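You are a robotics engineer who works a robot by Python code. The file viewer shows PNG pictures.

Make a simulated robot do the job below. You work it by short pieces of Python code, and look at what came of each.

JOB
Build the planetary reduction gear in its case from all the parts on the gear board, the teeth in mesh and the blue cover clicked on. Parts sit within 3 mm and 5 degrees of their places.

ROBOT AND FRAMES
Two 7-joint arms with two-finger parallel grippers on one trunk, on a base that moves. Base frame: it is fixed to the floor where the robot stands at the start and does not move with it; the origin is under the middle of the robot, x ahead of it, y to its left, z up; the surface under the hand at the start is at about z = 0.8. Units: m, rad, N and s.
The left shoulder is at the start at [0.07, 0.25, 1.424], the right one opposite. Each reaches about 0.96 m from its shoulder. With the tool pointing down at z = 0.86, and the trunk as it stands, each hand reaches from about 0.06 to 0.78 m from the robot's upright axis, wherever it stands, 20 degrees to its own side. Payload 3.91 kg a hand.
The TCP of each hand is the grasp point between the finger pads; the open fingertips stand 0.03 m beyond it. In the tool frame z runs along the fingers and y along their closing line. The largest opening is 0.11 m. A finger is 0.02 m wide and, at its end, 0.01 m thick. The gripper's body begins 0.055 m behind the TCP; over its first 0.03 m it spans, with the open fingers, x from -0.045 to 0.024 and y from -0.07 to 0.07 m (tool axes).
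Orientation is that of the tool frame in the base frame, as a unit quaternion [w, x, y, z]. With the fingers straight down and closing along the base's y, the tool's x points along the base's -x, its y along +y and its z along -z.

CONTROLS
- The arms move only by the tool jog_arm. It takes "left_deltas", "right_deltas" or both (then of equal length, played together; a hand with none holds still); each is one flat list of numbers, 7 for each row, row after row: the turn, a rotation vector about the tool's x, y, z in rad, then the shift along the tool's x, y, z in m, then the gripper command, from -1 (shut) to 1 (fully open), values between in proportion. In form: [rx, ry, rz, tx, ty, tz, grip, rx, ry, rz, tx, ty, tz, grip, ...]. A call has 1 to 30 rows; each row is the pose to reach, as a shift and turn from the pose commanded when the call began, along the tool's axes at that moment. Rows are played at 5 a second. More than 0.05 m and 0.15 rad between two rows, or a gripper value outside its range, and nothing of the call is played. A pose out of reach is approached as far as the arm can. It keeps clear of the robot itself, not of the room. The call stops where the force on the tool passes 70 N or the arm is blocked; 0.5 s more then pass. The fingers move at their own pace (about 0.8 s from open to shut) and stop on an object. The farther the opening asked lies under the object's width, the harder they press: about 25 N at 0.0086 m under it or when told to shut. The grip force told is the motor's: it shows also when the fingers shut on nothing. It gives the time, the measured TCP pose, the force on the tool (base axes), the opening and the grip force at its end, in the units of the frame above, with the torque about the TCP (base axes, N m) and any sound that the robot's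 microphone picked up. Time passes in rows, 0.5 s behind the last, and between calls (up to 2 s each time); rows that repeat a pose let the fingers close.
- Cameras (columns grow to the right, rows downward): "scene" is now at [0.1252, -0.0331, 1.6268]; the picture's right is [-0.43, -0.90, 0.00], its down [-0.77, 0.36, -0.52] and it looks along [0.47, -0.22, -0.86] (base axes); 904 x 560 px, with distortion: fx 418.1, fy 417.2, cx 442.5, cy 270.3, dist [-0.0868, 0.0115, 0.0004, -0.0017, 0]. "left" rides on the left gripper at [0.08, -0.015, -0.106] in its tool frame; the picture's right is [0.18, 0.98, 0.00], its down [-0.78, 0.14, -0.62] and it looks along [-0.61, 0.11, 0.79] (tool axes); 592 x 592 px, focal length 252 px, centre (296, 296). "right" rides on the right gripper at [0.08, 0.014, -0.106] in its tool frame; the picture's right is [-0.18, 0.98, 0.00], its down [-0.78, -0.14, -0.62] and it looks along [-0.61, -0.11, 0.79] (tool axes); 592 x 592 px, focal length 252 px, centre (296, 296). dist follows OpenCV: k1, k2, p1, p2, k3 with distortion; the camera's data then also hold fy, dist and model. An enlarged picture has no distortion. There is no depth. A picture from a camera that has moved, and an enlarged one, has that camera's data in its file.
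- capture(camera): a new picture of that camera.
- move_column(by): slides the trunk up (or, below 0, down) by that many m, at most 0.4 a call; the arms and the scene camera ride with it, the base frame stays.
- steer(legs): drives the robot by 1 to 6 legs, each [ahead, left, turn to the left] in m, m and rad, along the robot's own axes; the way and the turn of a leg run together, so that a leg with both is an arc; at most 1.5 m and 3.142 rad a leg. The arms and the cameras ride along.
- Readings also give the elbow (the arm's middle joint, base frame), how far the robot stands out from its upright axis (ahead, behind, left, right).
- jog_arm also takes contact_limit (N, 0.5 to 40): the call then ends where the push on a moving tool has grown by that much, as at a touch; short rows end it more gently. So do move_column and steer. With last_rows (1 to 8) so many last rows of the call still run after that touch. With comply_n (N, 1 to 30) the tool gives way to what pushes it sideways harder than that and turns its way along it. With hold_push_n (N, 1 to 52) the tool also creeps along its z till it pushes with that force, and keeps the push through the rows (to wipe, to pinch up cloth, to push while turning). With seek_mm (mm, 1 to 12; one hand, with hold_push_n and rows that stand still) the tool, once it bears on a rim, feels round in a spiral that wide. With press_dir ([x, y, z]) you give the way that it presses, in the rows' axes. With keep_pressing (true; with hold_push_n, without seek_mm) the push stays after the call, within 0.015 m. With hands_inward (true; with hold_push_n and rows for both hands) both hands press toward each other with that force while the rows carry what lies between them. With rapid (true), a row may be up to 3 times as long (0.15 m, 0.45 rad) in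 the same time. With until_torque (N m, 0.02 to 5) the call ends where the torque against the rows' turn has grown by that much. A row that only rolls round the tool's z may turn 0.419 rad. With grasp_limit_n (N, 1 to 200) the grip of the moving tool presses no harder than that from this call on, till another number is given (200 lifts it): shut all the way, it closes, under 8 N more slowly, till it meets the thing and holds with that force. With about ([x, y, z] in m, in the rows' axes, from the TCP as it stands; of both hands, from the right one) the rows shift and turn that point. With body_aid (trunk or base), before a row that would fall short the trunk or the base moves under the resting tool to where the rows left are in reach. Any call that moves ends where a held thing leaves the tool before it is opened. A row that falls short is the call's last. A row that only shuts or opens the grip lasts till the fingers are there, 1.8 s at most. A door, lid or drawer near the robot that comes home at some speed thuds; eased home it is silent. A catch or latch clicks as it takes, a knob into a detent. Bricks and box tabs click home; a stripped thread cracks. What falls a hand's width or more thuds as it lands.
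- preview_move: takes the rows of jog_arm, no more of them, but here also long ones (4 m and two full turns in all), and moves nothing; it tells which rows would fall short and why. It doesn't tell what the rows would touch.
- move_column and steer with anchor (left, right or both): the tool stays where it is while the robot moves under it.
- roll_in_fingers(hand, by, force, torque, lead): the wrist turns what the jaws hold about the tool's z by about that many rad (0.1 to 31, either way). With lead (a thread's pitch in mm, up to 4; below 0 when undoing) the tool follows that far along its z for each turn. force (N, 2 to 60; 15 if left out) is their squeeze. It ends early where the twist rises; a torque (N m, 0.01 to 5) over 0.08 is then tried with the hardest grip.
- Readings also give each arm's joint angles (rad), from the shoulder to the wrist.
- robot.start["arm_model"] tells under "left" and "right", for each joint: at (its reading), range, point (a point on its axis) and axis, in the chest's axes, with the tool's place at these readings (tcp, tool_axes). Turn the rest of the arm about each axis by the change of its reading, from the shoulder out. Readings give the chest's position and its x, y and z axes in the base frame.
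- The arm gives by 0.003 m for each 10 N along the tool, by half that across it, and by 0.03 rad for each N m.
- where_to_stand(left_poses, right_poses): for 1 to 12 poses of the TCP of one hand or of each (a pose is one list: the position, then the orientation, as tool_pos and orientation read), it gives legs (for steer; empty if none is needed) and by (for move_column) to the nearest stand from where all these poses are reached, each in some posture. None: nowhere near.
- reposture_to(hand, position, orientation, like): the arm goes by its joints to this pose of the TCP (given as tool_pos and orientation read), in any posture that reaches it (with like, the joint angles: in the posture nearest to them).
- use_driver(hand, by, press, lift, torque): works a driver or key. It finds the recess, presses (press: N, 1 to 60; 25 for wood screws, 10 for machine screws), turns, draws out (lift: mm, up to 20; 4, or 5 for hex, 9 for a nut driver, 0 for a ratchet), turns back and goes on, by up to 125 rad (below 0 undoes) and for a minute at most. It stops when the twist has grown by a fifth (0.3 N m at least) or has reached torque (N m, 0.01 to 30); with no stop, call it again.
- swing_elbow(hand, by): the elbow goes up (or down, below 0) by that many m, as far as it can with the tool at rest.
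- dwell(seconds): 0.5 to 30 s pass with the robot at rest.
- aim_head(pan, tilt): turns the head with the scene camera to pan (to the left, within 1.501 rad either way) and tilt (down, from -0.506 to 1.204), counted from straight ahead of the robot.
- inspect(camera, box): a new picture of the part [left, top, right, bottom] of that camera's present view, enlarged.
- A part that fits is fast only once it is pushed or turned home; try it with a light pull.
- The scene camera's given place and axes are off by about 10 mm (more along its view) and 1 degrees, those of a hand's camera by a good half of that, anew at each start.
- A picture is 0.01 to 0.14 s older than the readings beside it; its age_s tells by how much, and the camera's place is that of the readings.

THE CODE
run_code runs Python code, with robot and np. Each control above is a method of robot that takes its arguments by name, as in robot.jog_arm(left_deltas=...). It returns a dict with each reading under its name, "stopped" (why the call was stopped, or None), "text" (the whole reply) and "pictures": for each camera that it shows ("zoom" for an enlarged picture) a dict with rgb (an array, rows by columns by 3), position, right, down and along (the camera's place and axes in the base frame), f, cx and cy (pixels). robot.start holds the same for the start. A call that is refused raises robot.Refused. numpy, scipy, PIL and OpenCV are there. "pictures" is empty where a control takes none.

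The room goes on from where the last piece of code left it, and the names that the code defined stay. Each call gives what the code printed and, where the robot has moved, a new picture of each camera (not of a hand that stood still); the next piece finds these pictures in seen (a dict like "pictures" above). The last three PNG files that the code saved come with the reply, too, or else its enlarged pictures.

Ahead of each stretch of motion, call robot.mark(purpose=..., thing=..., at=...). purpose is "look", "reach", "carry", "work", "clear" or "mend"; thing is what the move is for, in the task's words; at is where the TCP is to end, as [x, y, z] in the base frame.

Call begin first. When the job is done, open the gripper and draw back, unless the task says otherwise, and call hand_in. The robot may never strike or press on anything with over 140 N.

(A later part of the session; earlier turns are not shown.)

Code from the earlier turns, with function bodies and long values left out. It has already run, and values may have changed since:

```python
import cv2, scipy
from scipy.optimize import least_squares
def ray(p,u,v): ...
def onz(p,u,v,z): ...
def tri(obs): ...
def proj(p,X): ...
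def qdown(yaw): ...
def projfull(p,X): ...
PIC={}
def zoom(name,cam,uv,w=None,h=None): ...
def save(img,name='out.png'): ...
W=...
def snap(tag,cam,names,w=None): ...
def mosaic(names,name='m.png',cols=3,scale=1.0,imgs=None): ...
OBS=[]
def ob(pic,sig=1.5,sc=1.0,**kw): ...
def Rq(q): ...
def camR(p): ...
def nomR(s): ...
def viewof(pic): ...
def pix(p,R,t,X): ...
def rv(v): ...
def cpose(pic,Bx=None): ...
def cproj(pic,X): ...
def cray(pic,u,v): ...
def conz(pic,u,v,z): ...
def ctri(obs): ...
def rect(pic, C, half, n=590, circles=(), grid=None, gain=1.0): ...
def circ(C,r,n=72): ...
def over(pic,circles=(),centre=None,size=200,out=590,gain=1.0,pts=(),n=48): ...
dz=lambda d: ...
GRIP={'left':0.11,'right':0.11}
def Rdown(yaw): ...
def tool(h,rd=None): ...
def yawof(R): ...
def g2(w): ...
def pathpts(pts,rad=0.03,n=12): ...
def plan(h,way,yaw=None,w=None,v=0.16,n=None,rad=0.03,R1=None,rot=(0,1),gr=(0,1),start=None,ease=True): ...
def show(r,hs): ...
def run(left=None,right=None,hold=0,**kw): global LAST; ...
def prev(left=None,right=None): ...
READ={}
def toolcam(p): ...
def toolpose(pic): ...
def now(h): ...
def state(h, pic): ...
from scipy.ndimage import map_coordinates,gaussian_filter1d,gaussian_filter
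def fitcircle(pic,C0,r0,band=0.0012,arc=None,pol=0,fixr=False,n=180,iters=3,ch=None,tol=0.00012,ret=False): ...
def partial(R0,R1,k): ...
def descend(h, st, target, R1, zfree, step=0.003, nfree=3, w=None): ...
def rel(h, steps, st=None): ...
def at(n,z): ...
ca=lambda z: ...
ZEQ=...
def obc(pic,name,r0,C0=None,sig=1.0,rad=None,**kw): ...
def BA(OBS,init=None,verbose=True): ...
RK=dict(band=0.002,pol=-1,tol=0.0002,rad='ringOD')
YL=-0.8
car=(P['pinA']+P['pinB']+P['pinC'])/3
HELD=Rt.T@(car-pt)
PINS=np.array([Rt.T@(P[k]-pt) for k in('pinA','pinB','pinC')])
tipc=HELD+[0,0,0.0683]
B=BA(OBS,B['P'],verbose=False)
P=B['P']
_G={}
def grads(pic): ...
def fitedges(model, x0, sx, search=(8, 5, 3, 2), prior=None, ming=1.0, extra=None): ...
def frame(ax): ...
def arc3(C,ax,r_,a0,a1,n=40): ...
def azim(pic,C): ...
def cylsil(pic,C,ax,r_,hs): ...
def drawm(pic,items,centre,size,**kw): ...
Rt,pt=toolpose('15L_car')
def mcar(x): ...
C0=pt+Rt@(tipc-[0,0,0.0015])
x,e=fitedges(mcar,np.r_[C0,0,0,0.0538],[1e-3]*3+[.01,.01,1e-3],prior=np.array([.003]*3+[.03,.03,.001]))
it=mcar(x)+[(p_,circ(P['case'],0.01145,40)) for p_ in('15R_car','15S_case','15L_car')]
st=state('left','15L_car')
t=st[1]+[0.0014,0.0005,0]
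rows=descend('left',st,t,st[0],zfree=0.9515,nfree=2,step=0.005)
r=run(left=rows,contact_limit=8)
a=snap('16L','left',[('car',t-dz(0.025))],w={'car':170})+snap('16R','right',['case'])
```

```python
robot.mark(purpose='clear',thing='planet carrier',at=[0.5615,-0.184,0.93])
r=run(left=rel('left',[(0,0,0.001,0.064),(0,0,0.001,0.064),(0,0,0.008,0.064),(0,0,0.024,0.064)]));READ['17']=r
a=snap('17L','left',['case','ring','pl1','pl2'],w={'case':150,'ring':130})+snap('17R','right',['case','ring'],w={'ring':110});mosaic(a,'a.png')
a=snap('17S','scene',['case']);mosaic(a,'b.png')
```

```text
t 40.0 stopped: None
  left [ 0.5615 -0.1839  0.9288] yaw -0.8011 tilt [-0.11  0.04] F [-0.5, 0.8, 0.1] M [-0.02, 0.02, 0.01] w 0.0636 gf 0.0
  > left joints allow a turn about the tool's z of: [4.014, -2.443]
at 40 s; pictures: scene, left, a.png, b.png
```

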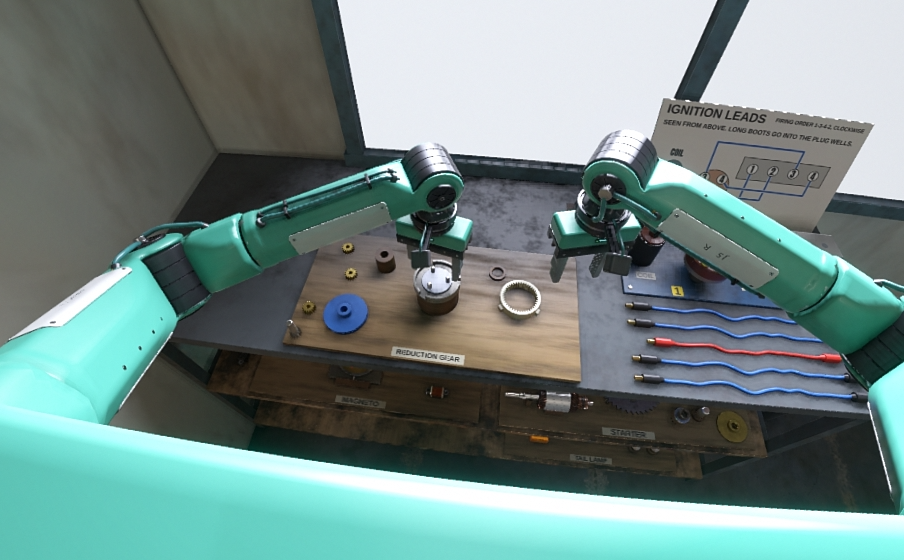

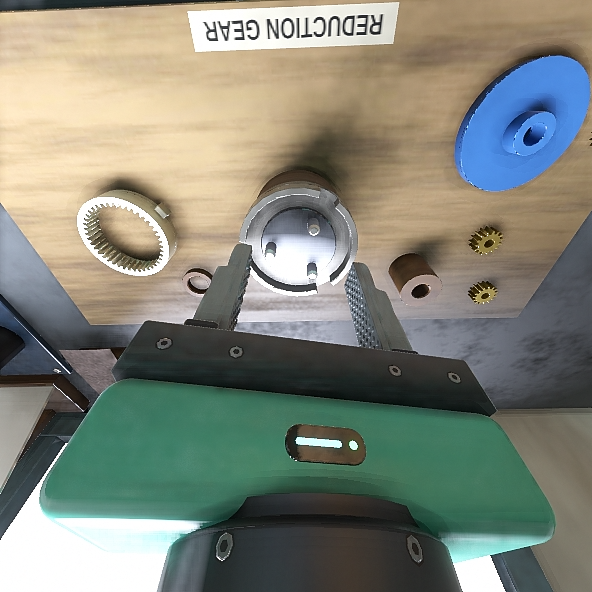

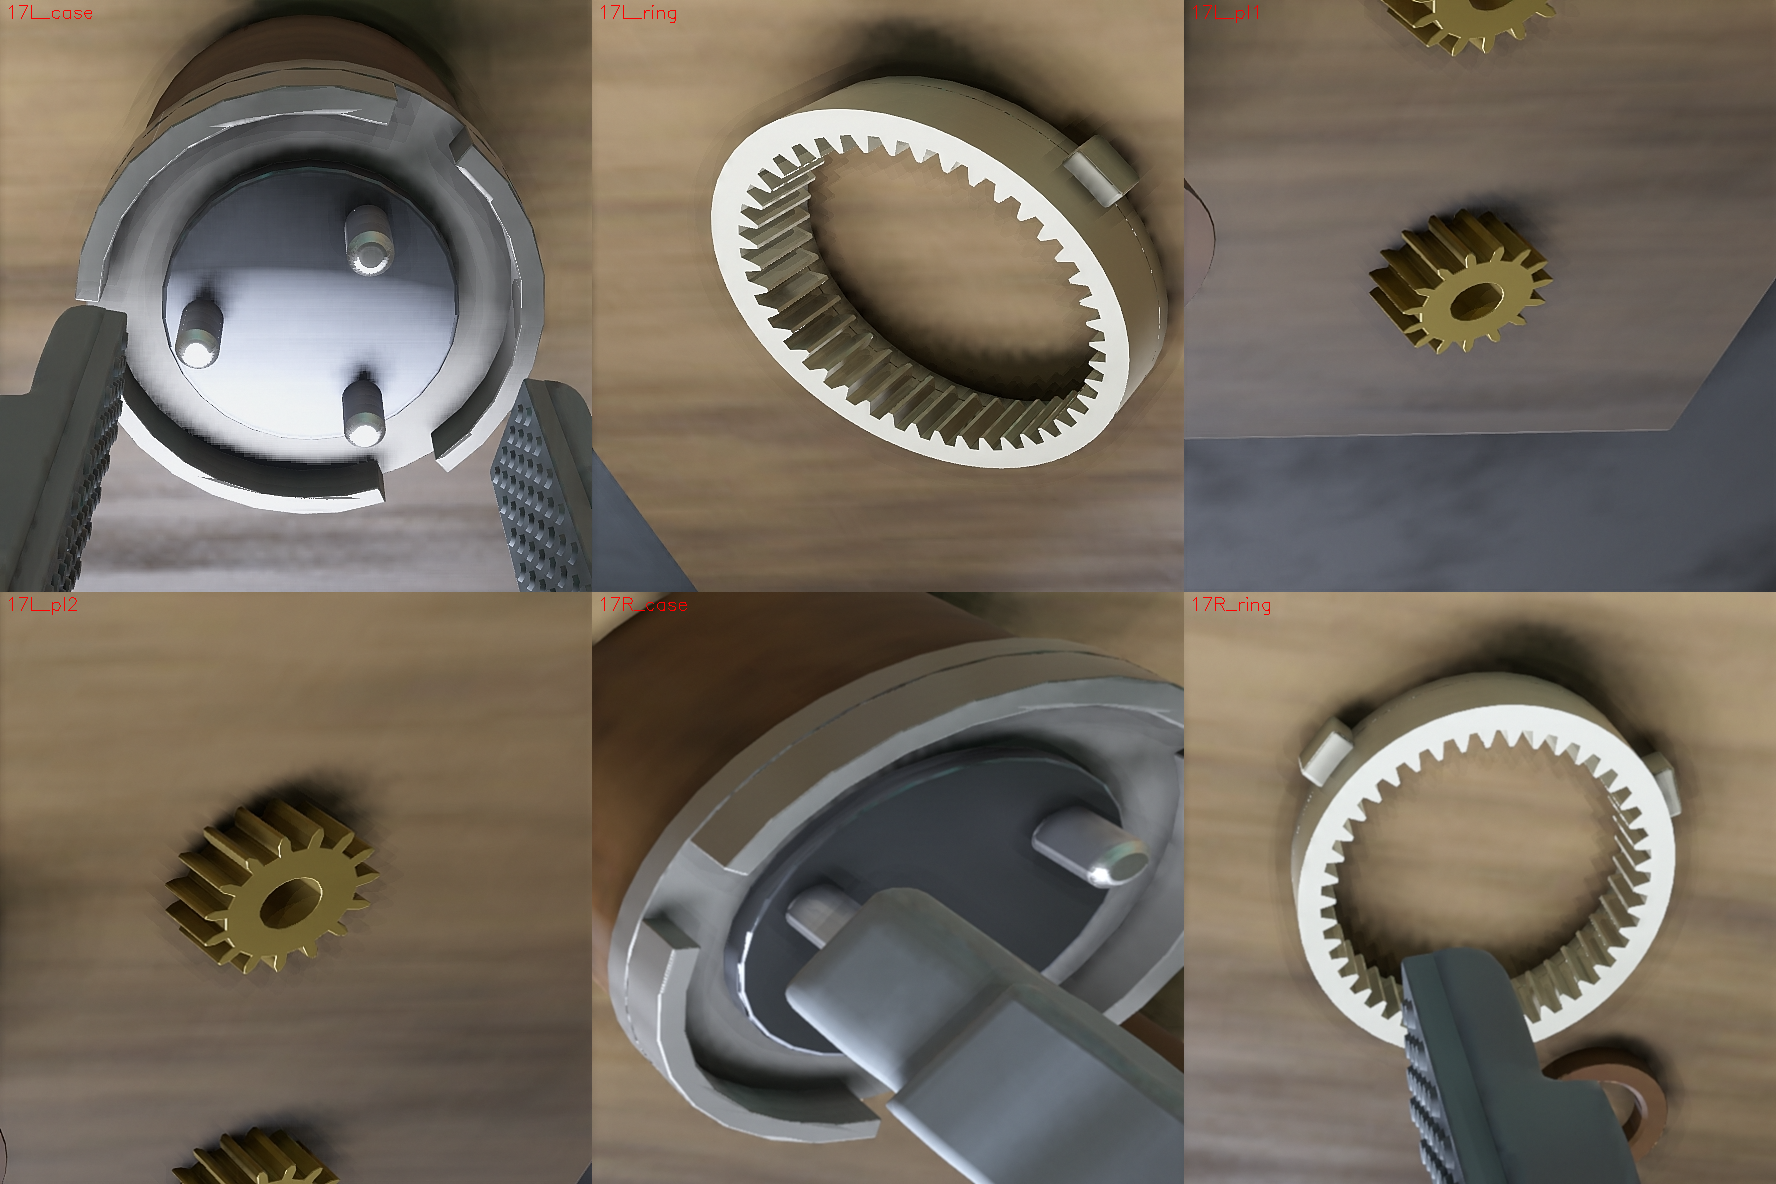

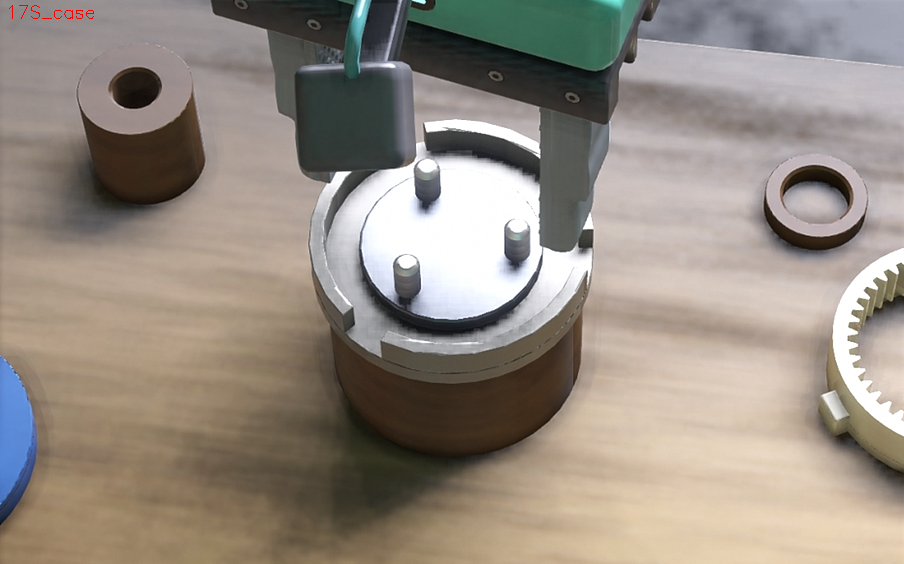

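```python
obc('17L_ring','ring',0.038,**RK);obc('17L_pl1','pl1',0.0043);obc('17L_pl2','pl2',0.0043);obc('17R_ring','ring',0.038,**RK);obc('17S_case','washer',0.0167)
for n,(u,v) in dict(qA=(370.5,258),qB=(366.5,435.5),qC=(197.5,354.5)).items(): B['P'][n]=conz('17L_case',u,v,0.8845)
ob('17L_case',sig=1.2,qA=(370.5,258),qB=(366.5,435.5),qC=(197.5,354.5));ob('17S_case',qA=(406,261),qB=(426,165.5),qC=(516,225));ob('17R_case',qA=(1129-592,865-592))
ZEQ+=[('qA','qB'),('qA','qC')]
B=BA(OBS,B['P'],verbose=False);P=B['P'];q=(P['qA']+P['qB']+P['qC'])/3;print(q,P['case'],[np.degrees(np.arctan2(*(P[k]-q)[1::-1])).round(1) for k in('qA','qB','qC')])
def rays(im,half,angs,r0=0.03,r1=0.047,col=(0,255,0)):
    n=im.shape[0];k=(n-1)/2/half;c=(n-1)/2
    for a in np.radians(angs): cv2.line(im,(int(16*(c+k*r0*np.cos(a))),int(16*(c-k*r0*np.sin(a)))),(int(16*(c+k*r1*np.cos(a))),int(16*(c-k*r1*np.sin(a)))),col,1,cv2.LINE_AA,4)
    return im
N0=-2.5;L0=85.0
na=[N0+120*k+d for k in range(3) for d in(-9,9)];la_=[L0+120*k+d for k in range(3) for d in(-7,7)]
ims=[rays(rect(p_,at('case',0.8743),0.047,circles=[0.0385,0.0428]),0.047,na) for p_ in('17L_case','10S_case','17R_case')]
ims+=[rays(rect(p_,at('ring',0.8195),0.047,circles=[0.038,0.043]),0.047,la_) for p_ in('17L_ring','10S_ring','17R_ring')]
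mosaic(None,'a.png',imgs=ims)
```

```text
17L_ring ring [ 0.4819 -0.3204  0.8321] r 38.10 {'n': 180, 'of': 180, 'rms': 0.062}
17L_pl1 pl1 [ 0.75   -0.0656  0.8224] r 4.33 {'n': 174, 'of': 180, 'rms': 0.072}
17L_pl2 pl2 [ 0.684  -0.0498  0.8223] r 4.28 {'n': 180, 'of': 180, 'rms': 0.047}
17R_ring ring [ 0.482  -0.32    0.8321] r 38.09 {'n': 159, 'of': 180, 'rms': 0.052}
17S_case washer [ 0.5579 -0.3156  0.8181] r 16.68 {'n': 159, 'of': 180, 'rms': 0.09}
[ 0.5612 -0.1844  0.8851] [ 0.5614 -0.1848  0.8664] [np.float64(115.8), np.float64(-4.5), np.float64(-124.5)]
at 40 s; pictures: a.png
```

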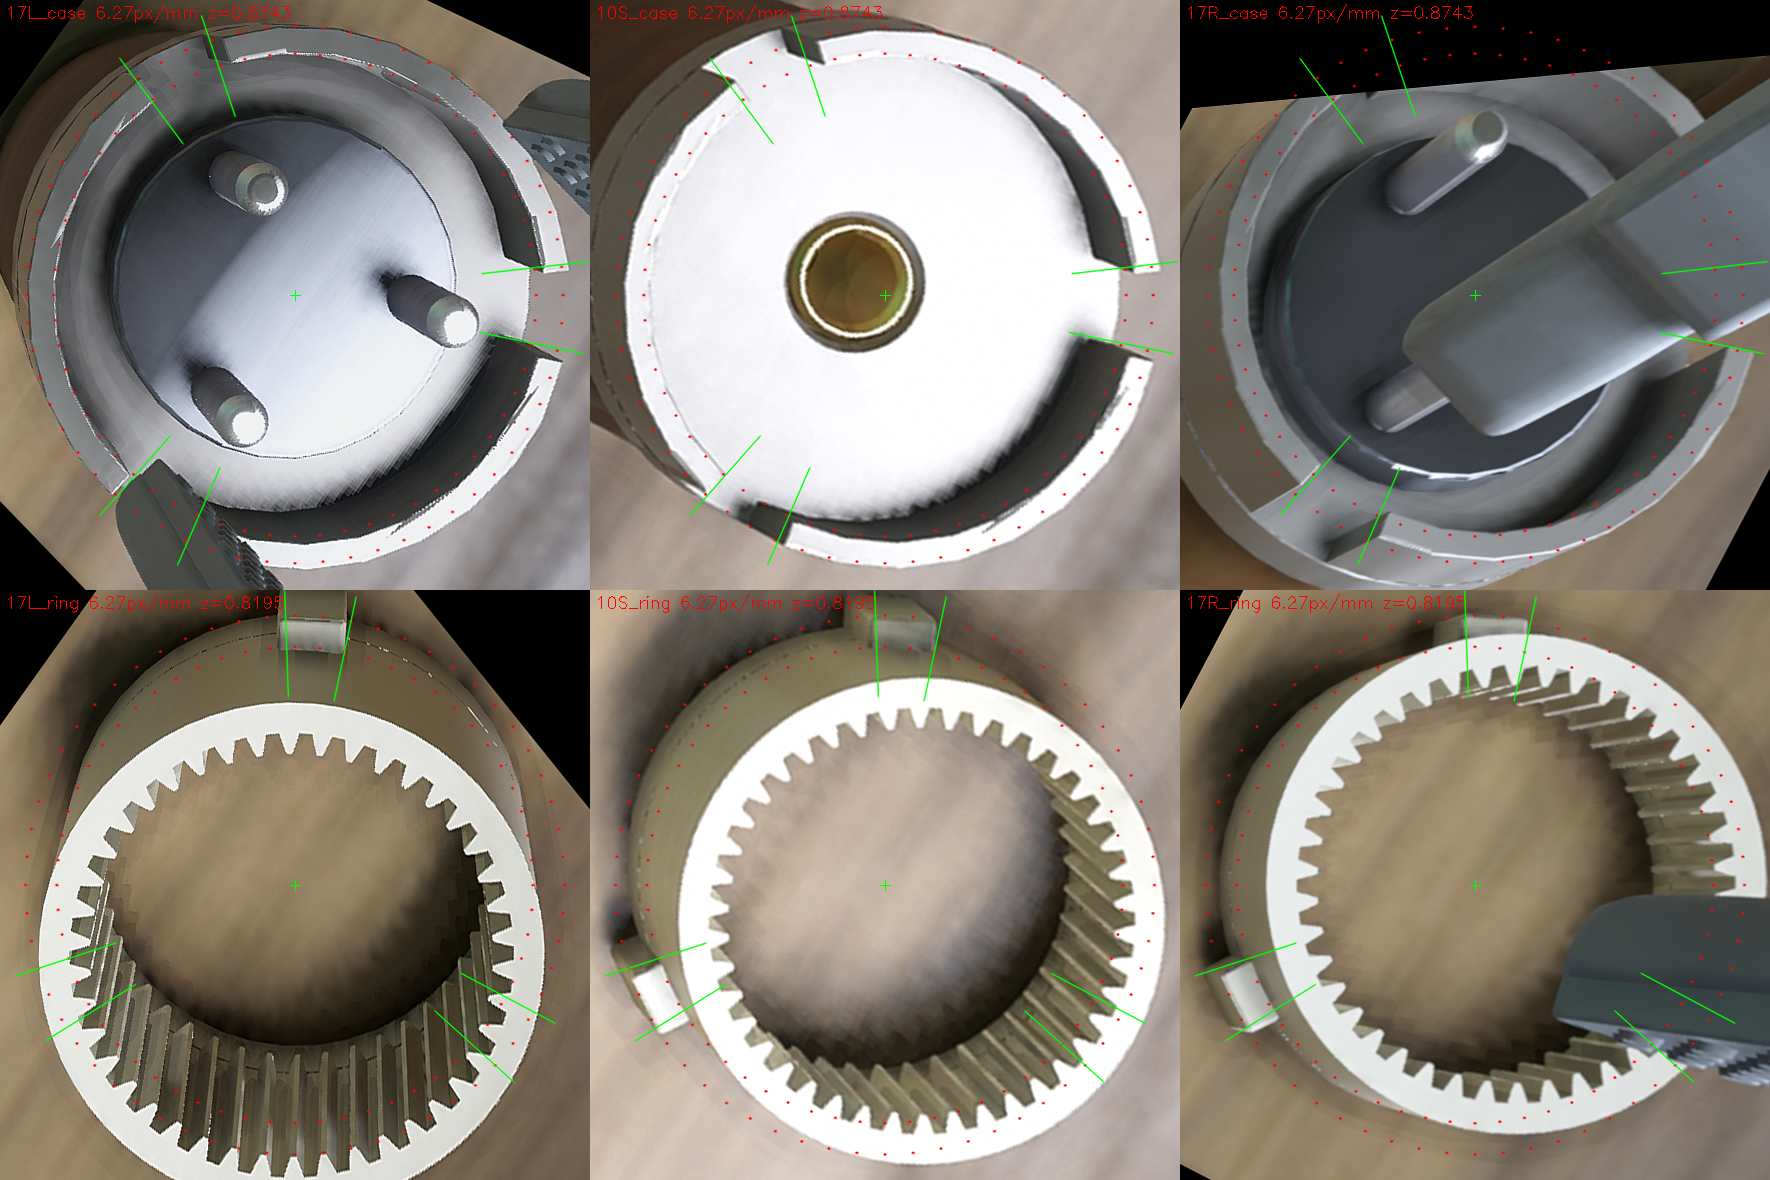

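```python
sl_,sr_=now('left'),now('right')
rl=plan('left',[sl_[1]+dz(0.035),[0.67,0.02,0.985]],yaw=-1.05,w=0.042,n=10,rad=0.03,start=sl_,rot=(0.1,1),gr=(0.2,1))
tr=at('ring',0.883)
rr=plan('right',[tr+dz(0.04),tr],yaw=-0.5,w=0.095,n=7,rad=0.04,start=sr_)
z=np.r_[np.zeros(6),g2(GRIP['right'])]
rr=np.vstack([z,z,z,rr])
robot.mark(purpose='reach',thing='ring gear',at=[float(tr[0]),float(tr[1]),0.852])
r=run(left=rl,right=rr);READ['18']=r
W.update({k:v.copy() for k,v in B['P'].items()})
a=snap('18R','right',['ring','washer','case'],w={'ring':150})+snap('18L','left',['case','pl2','pl3','cover']);mosaic(a,'a.png')
obc('18R_ring','ring',0.038,**RK);obc('18L_pl2','pl1',0.0043);obc('18L_pl2','pl2',0.0043);obc('18L_pl3','pl3',0.0043);obc('18L_cover','cover',0.0128)
for k in('qA','qB','qC'): print(k,cproj('18L_case',P[k]))
```

```text
t 43.4 stopped: None
  left [0.6725 0.0186 0.9836] yaw -1.0472 tilt [-0.02 -0.26] F [-0.3, 0.2, -0.9] M [0.05, 0.0, -0.01] w 0.0417 gf 0.0
  right [ 0.4836 -0.3183  0.8813] yaw -0.4953 tilt [-0.33 -0.39] F [-0.5, 0.2, -0.4] M [0.02, -0.02, 0.02] w 0.0951 gf 0.1
  > left joints allow a turn about the tool's z of: [3.316, -2.793]
  > right joints allow a turn about the tool's z of: [5.585, -0.873]
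18R_ring ring [ 0.4809 -0.3204  0.8322] r 37.85 {'n': 180, 'of': 180, 'rms': 0.048}
18L_pl2 pl1 [ 0.7484 -0.066   0.8225] r 4.31 {'n': 180, 'of': 180, 'rms': 0.047}
18L_pl2 pl2 [ 0.6829 -0.0504  0.8224] r 4.30 {'n': 92, 'of': 180, 'rms': 0.039}
18L_pl3 pl3 [0.6439 0.0471 0.8225] r 4.28 {'n': 180, 'of': 180, 'rms': 0.034}
18L_cover cover [ 0.6018 -0.0128  0.8335] r 12.79 {'n': 166, 'of': 180, 'rms': 0.071}
qA [256.8709 265.0057]
qB [397.5864 415.533 ]
qC [189.2513 376.8305]
at 43 s; pictures: scene, right, left, a.png
```

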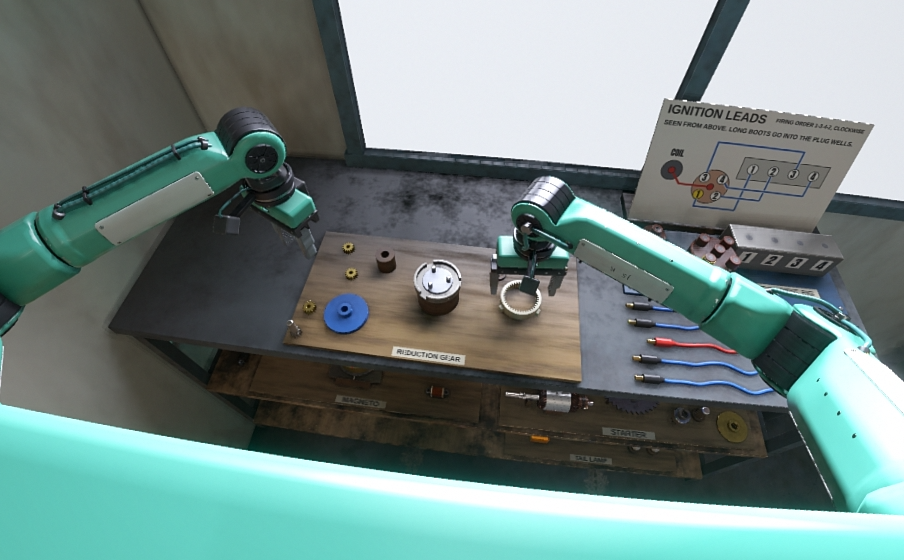

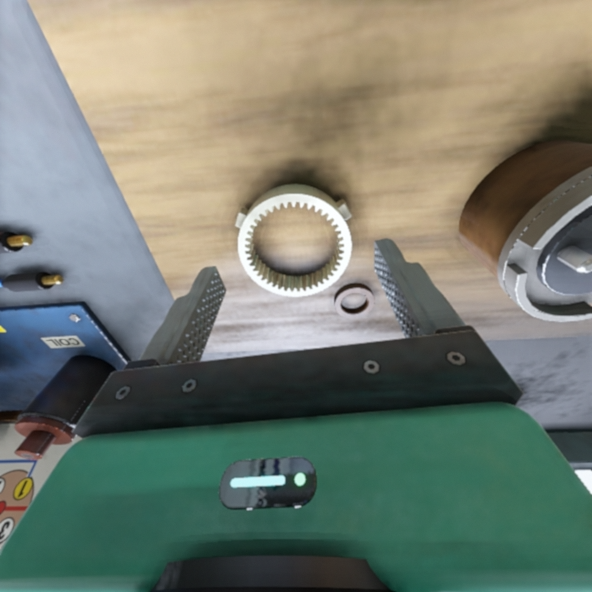

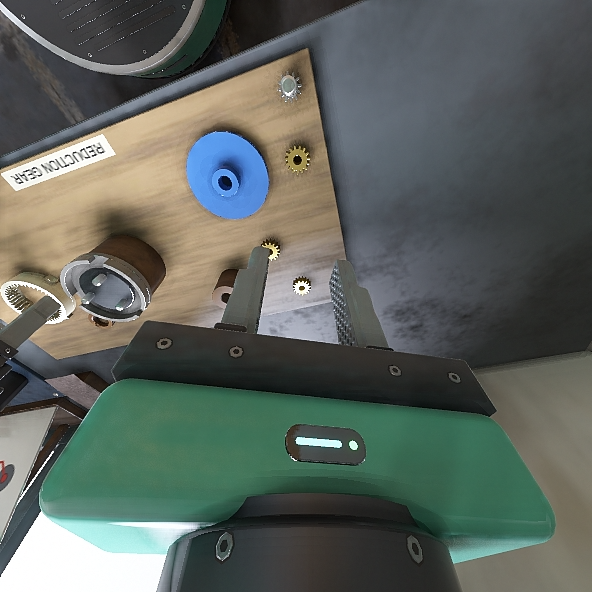

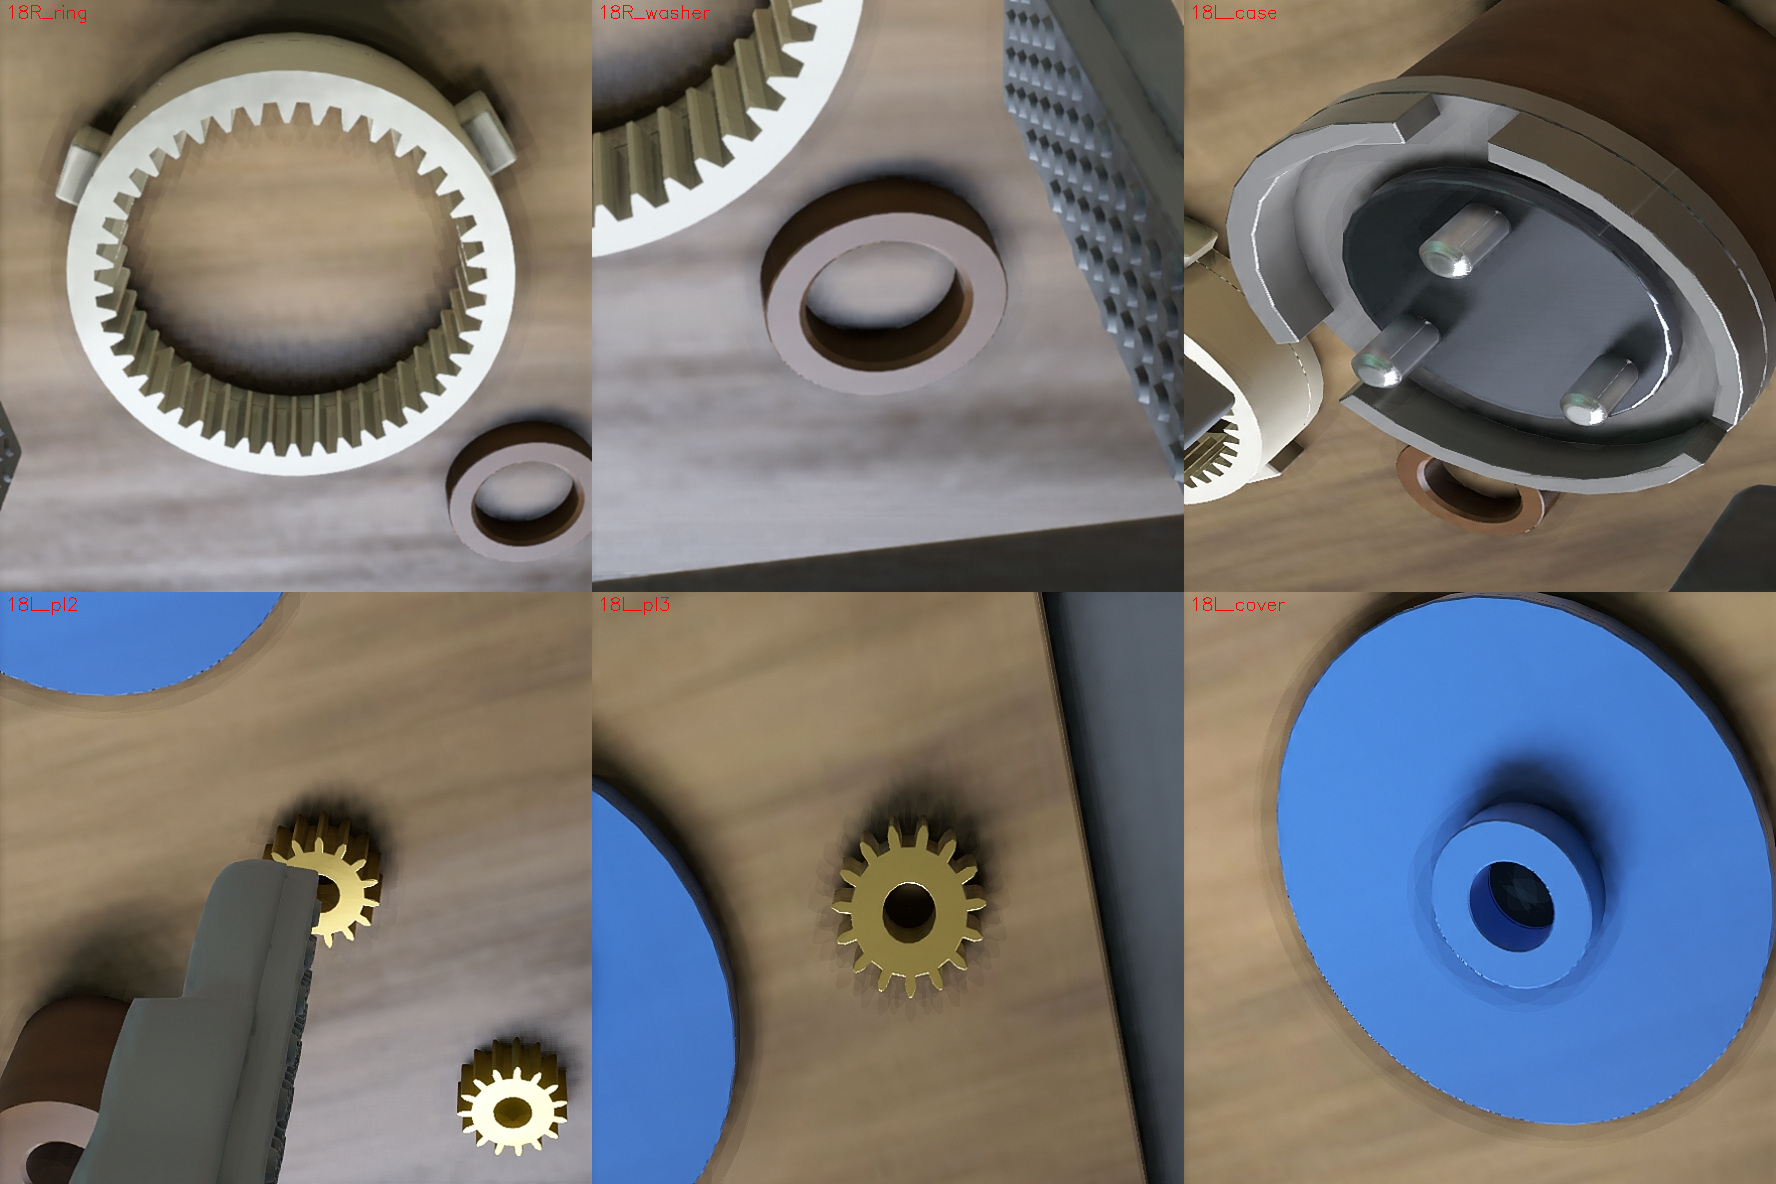

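```python
ob('18L_case',qA=(262,264),qB=(398,413),qC=(191,375));obc('18R_washer','washer',0.0121)
B=BA(OBS,B['P'],verbose=False);P=B['P']
st=state('right','18R_ring');print(st[1],P['ring'],np.degrees(st[0][:2,2]))
t=at('ring',0.8522)
rows=plan('right',[t],R1=partial(st[0],Rdown(-0.5),0.7),n=4,start=st,w=0.088)
last=rows[-1].copy();l2=last.copy();l2[6]=-1
robot.mark(purpose='reach',thing='ring gear',at=[float(x) for x in t])
r=run(right=np.vstack([rows,last,l2,l2]));READ['19']=r
a=snap('19R','right',['ring','washer'],w={'ring':170});mosaic(a,'a.png')
```

```text
18R_washer washer [ 0.5568 -0.3161  0.8182] r 12.13 {'n': 164, 'of': 180, 'rms': 0.044}
[ 0.482  -0.3192  0.8818] [ 0.4815 -0.32    0.8323] [-0.256  -0.4194]
t 45.2 stopped: None
  right [ 0.4814 -0.3199  0.8518] yaw -0.4992 tilt [-0.25 -0.05] F [0.8, -0.6, 0.5] M [0.02, 0.03, 0.01] w 0.0748 gf 25.2
  > right joints allow a turn about the tool's z of: [5.585, -0.873]
at 45 s; pictures: scene, right, a.png
```

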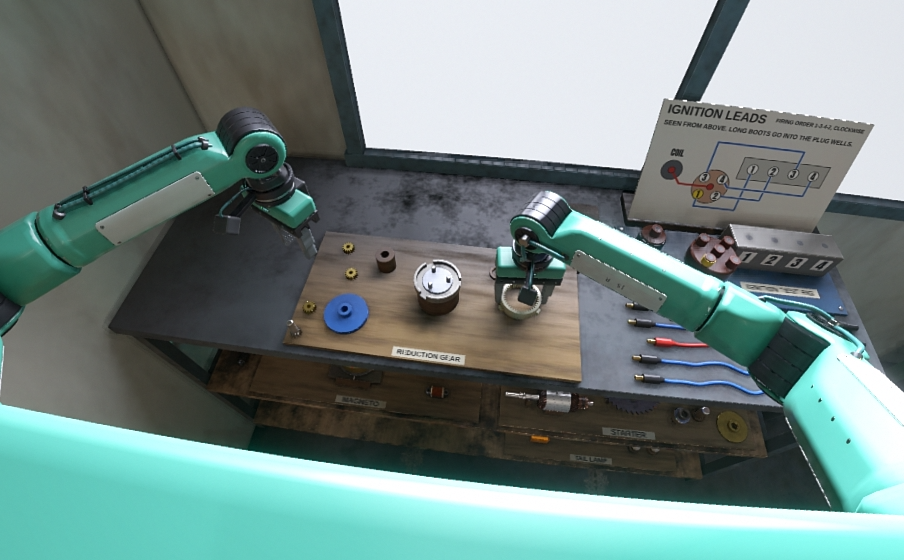

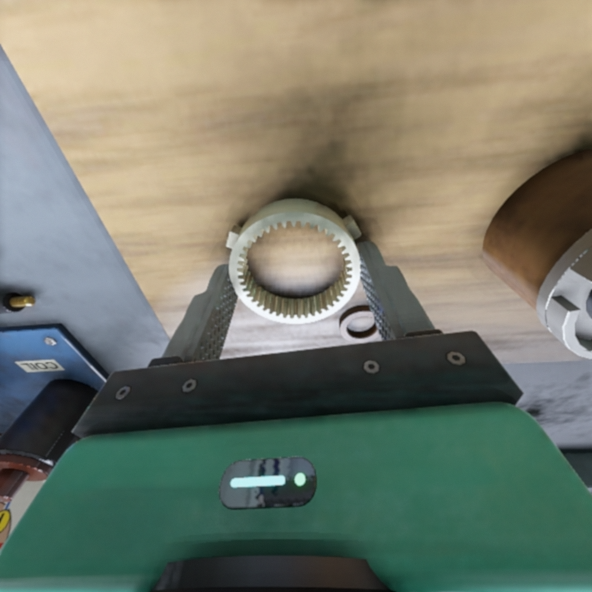

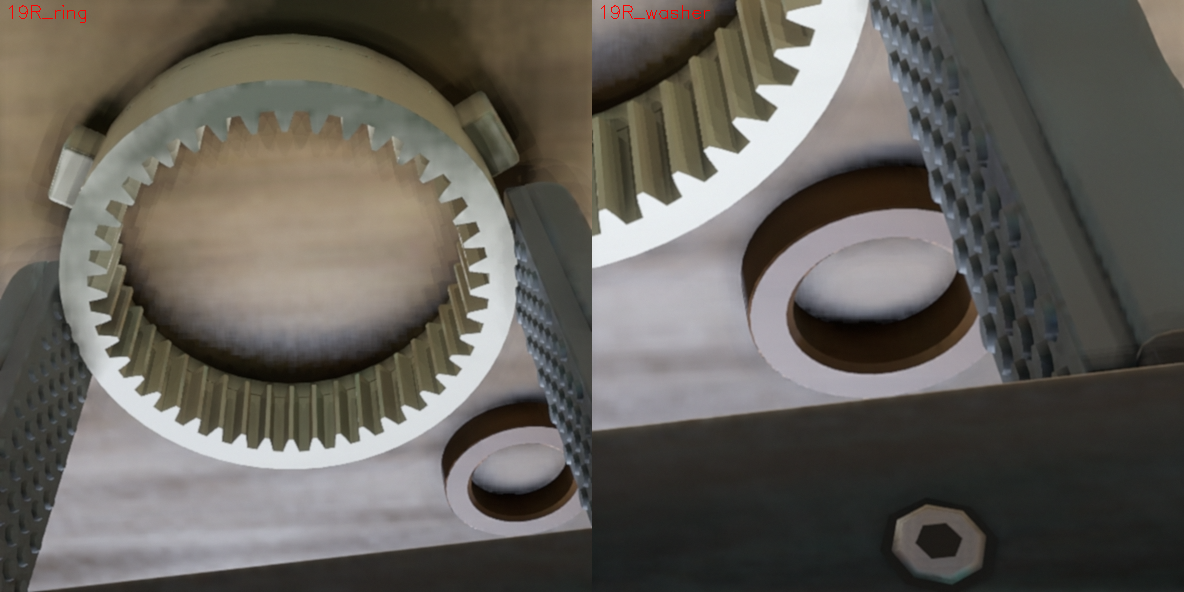

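```python
def heldcircle(pic,C0,r0,**kw):
    # circle of known radius: its place along the ray from its size
    C,r_,info=fitcircle(pic,C0,r0,**kw);o=cpose(pic)[1];return o+(C-o)*r0/r_,r_,info
Cr,r_,info=heldcircle('19R_ring',P['ring'],0.03802,band=0.002,tol=0.00015);Rt,pt=toolpose('19R_ring');HELD=Rt.T@(Cr-pt);print(Cr,r_,info,HELD)
st=now('right');YR=yawof(st[0])+np.radians(29.5)
t=P['case']+dz(0.022+0.0115)-Rdown(YR)@HELD;print(t,YR)
rows=plan('right',[np.r_[st[1][:2],0.955],np.r_[t[:2],0.955],t],yaw=YR,n=14,rad=[0.045,0.015],start=st,rot=(0.1,0.8))
robot.mark(purpose='carry',thing='ring gear into the case',at=[float(t[0]),float(t[1]),0.908])
r=run(right=rows,hold=1);READ['20']=r
a=snap('20R','right',[('ring',t-dz(0.028)),'cover'],w={'ring':190})+snap('20L','left',[('ring',t-dz(0.035)),'pl3','pl1','cover'],w={'ring':130})
mosaic(a,'a.png');a=snap('20S','scene',['case']);mosaic(a,'b.png')
```

```text
[ 0.4814 -0.3206  0.8316] 0.037781377438629776 {'n': 173, 'of': 180, 'rms': 0.047} [-0.0003 -0.0003  0.0203]
[ 0.5608 -0.1845  0.9203] 0.015629176473693385
t 48.6 stopped: None
  right [ 0.5604 -0.1842  0.9211] yaw 0.0180 tilt [0.34 0.35] F [-0.3, 0.0, -0.8] M [-0.01, 0.01, -0.02] w 0.0748 gf 24.7
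  > right joints allow a turn about the tool's z of: [5.934, -0.524]
at 49 s; pictures: scene, right, a.png, b.png
```

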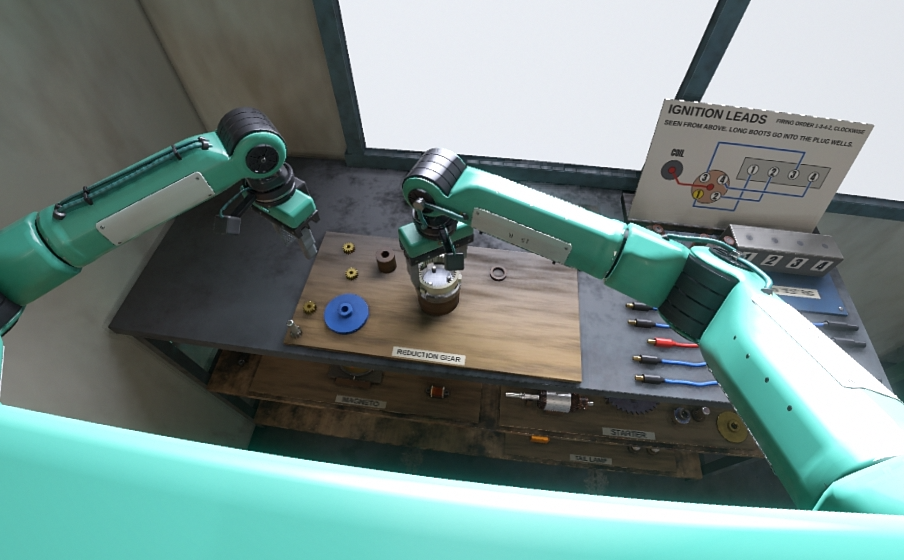

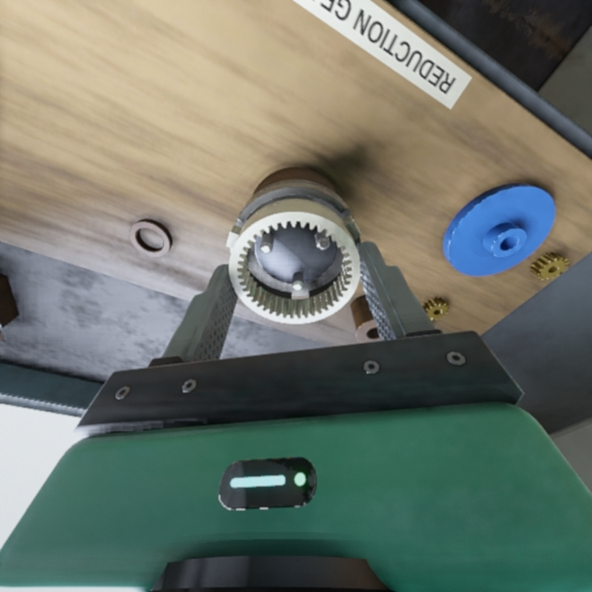

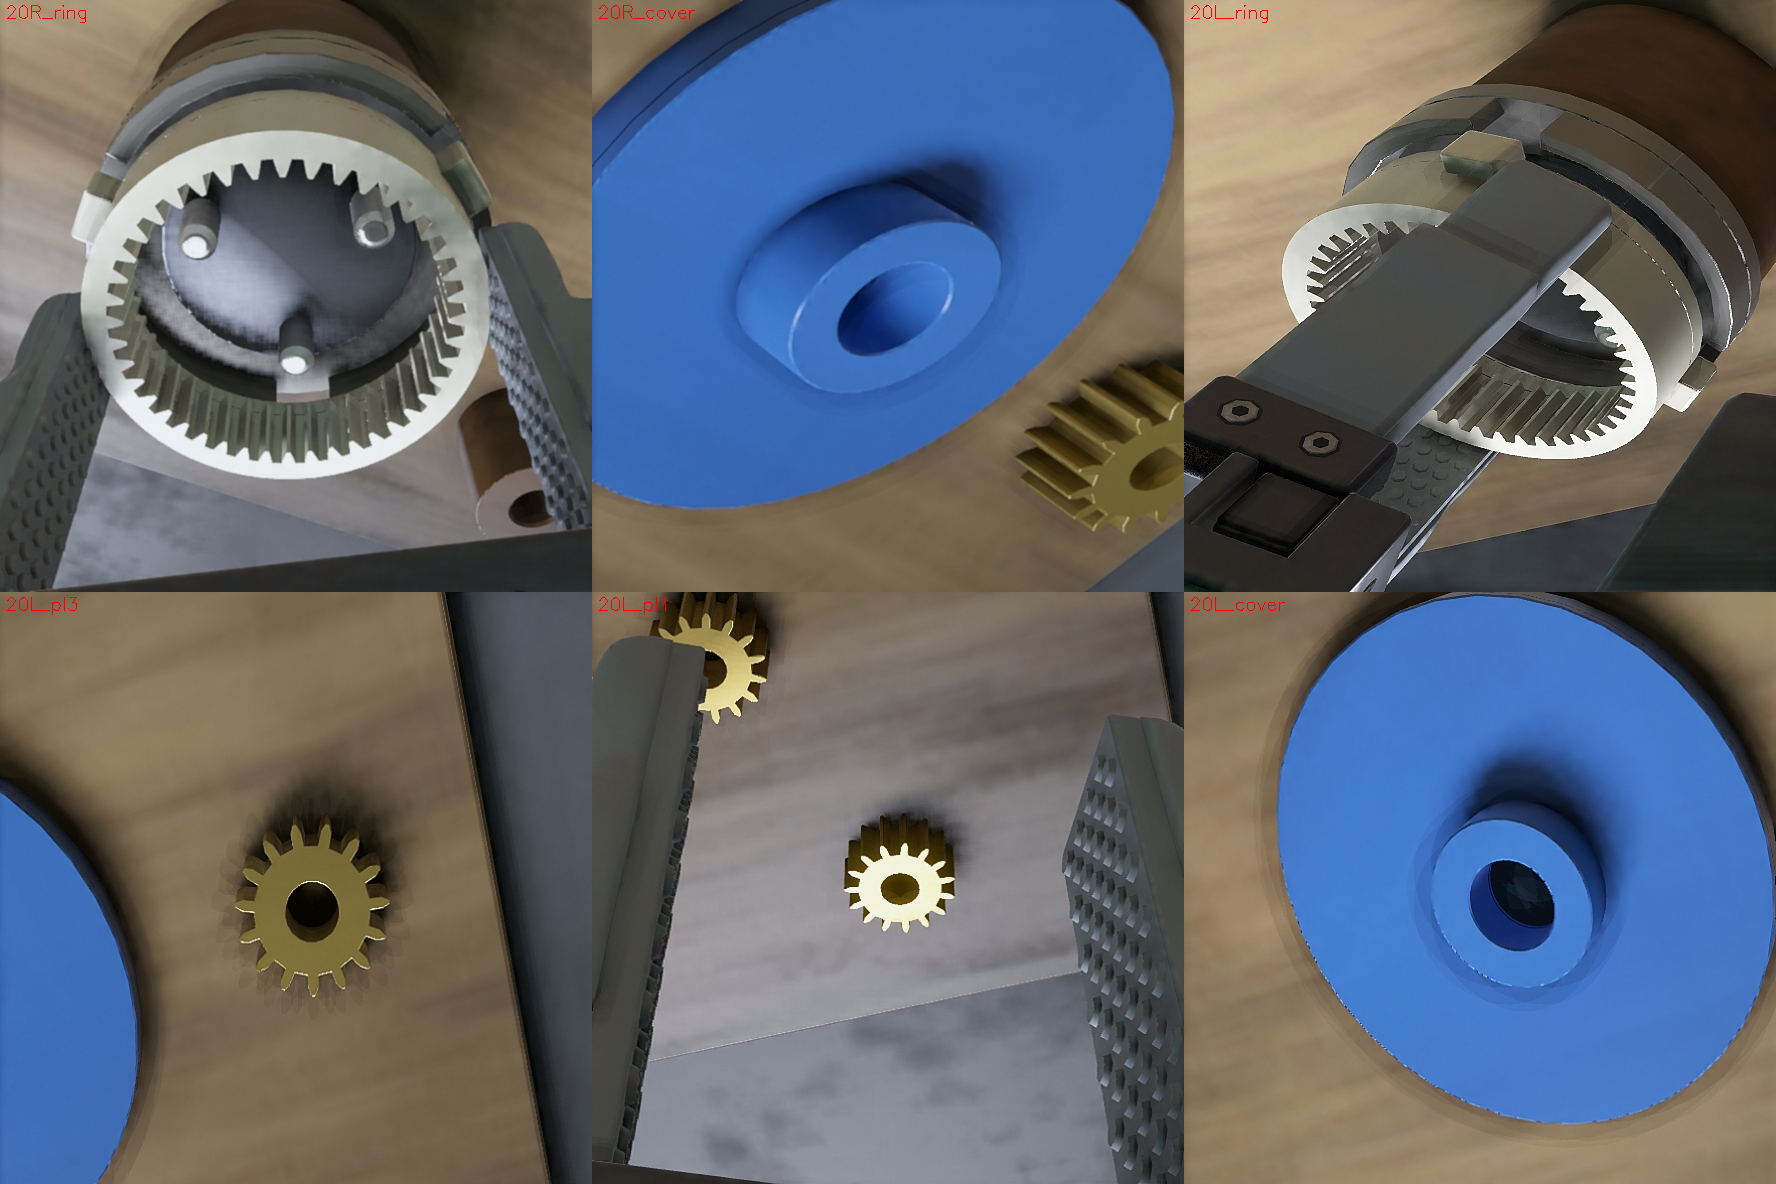

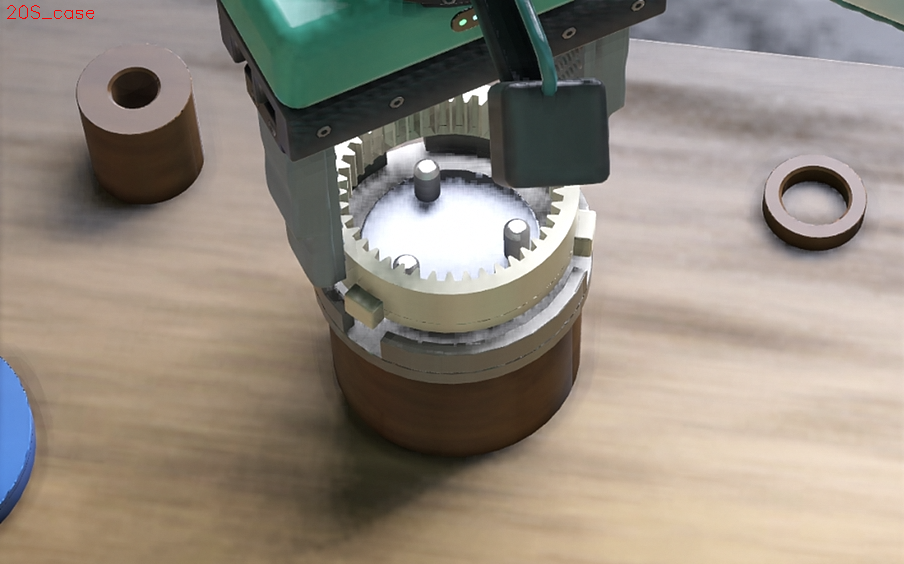

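```python
a=snap('20R','right',['washer','qB','qA'])
obc('20R_washer','washer',0.0167);obc('20R_cover','cover',0.0128,band=0.0015)
ob('20R_ring',sig=1,qA=(374.5,232),qB=(293.5,363),qC=(197,244.5))
obc('20L_pl1','pl1',0.0043);obc('20L_pl3','pl3',0.0043);obc('20L_cover','cover',0.0128);obc('20S_case','washer',0.0167);ob('20S_case',qB=(426,166),qC=(515,225.5))
B=BA(OBS,B['P'],verbose=False);P=B['P']
Rt,pt=toolpose('20R_ring');C0=pt+Rt@HELD
def mring(x):
    C=x[:3];ax=np.r_[x[3:5],1.0]
    return [('20R_ring',arc3(C,ax,0.03802,0,359,120)),('20L_ring',arc3(C,ax,0.03802,-80,40,60)),('20L_ring',arc3(C,ax,0.03802,115,190,40)),('20S_case',arc3(C,ax,0.03802,115,240,60))]
x,e=fitedges(mring,np.r_[C0,-Rt[:2,2]],[1e-3]*3+[.01,.01]);print(C0,x,e,'lean',np.degrees(x[3:5]),'tool',np.degrees(-Rt[:2,2]))
botc=x[:3]-0.022*np.r_[x[3:5],1];print('offset',P['case']-botc)
def radial(C,a,r0,r1): a=np.radians(a);return C+np.outer(np.linspace(r0,r1,8),[np.cos(a),np.sin(a),0])
it=mring(x)
for p_ in('20R_ring','20L_ring','20S_case'):
    it.append((p_,circ(at('case',0.8743),0.0428,60)))
    for k in range(3):
        aa=115.7+120*k;ta=np.array([-np.sin(np.radians(aa)),np.cos(np.radians(aa)),0])
        for sg in(1,-1): it.append((p_,radial(botc+dz(0.0093)+sg*0.005*ta,aa,0.038,0.043)))
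mosaic(None,'a.png',imgs=[drawm('20R_ring',it,[290,250],470),drawm('20L_ring',it,[330,270],500),drawm('20S_case',it,[450,250],330)])
```

```text
20R_washer washer [ 0.5572 -0.3158  0.8183] r 16.59 {'n': 179, 'of': 180, 'rms': 0.05}
20R_cover cover [ 0.6019 -0.0137  0.8337] r 12.67 {'n': 155, 'of': 180, 'rms': 0.067}
20L_pl1 pl1 [ 0.7483 -0.066   0.8226] r 4.32 {'n': 180, 'of': 180, 'rms': 0.051}
20L_pl3 pl3 [0.6438 0.0471 0.8226] r 4.29 {'n': 180, 'of': 180, 'rms': 0.035}
20L_cover cover [ 0.6017 -0.0128  0.8337] r 12.78 {'n': 163, 'of': 180, 'rms': 0.068}
20S_case washer [ 0.5575 -0.3156  0.8183] r 16.68 {'n': 156, 'of': 180, 'rms': 0.081}
[ 0.5614 -0.1855  0.9018] [ 0.5615 -0.1855  0.9015 -0.0131 -0.011 ] 0.2777489761585125 lean [-0.7482 -0.6292] tool [-0.3577 -0.2142]
offset [-0.0006  0.0002 -0.0134]
at 49 s; pictures: a.png
```

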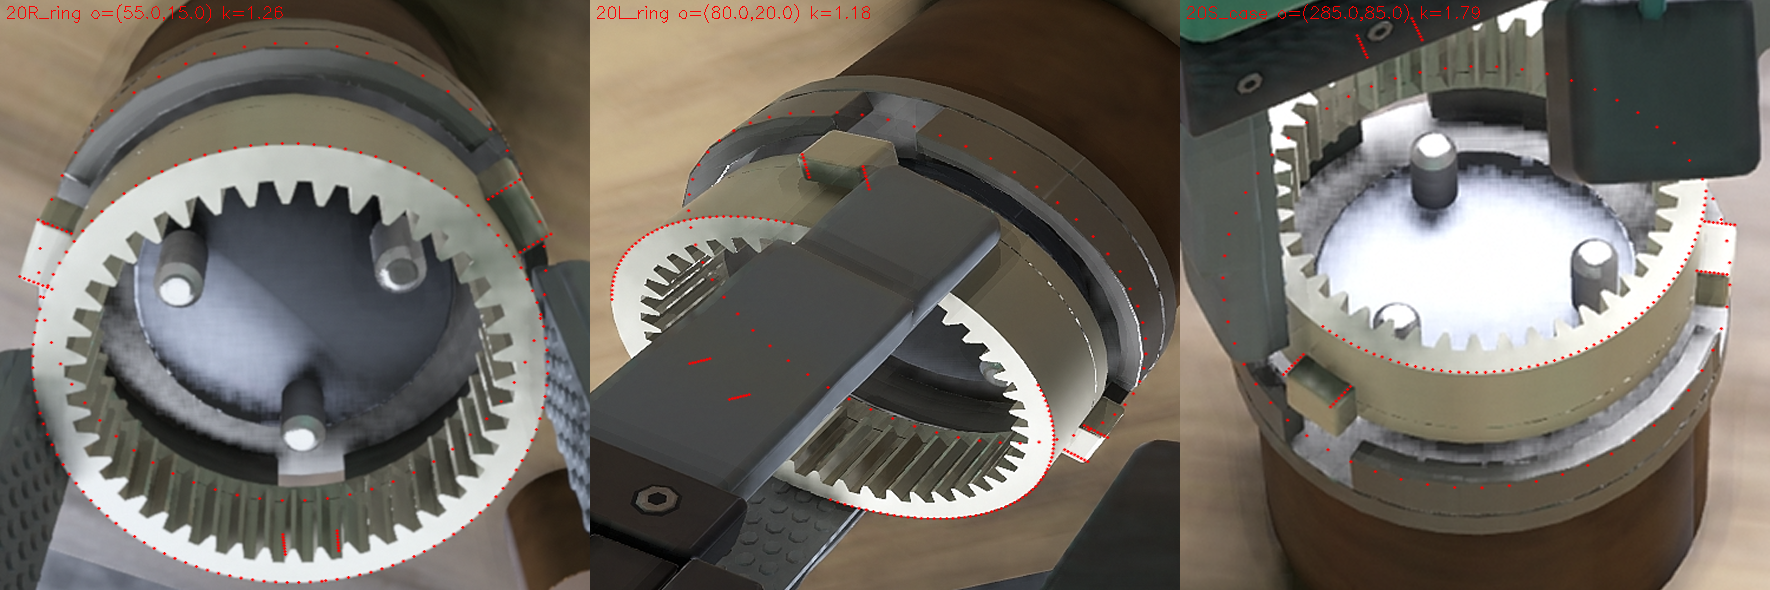

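```python
st=state('right','20R_ring');Rw=rv(0.8*np.array([x[4],-x[3],0]))
t=P['case']+Rw@(st[1]-botc);print(st[1],t);t[2]-=0.002
rows=descend('right',st,t,Rw@st[0],zfree=st[1][2]-0.003,nfree=2,step=0.002)
robot.mark(purpose='carry',thing='ring gear into the case',at=[float(v) for v in t])
r=run(right=rows,contact_limit=10);READ['21']=r
a=snap('21R','right',[('ring',t-dz(0.026))],w={'ring':190})+snap('21L','left',[('ring',t-dz(0.03))],w={'ring':130})
mosaic(a,'a.png');a=snap('21S','scene',['case']);mosaic(a,'b.png')
```

```text
[ 0.561  -0.1852  0.9221] [ 0.5609 -0.1847  0.9087]
t 50.7 stopped: None
  right [ 0.5611 -0.183   0.9071] yaw 0.0180 tilt [-0.57 -0.12] F [-0.7, 0.8, 3.6] M [-0.1, -0.04, -0.03] w 0.0748 gf 24.8
  > right joints allow a turn about the tool's z of: [5.934, -0.524]
at 51 s; pictures: scene, right, a.png, b.png
```

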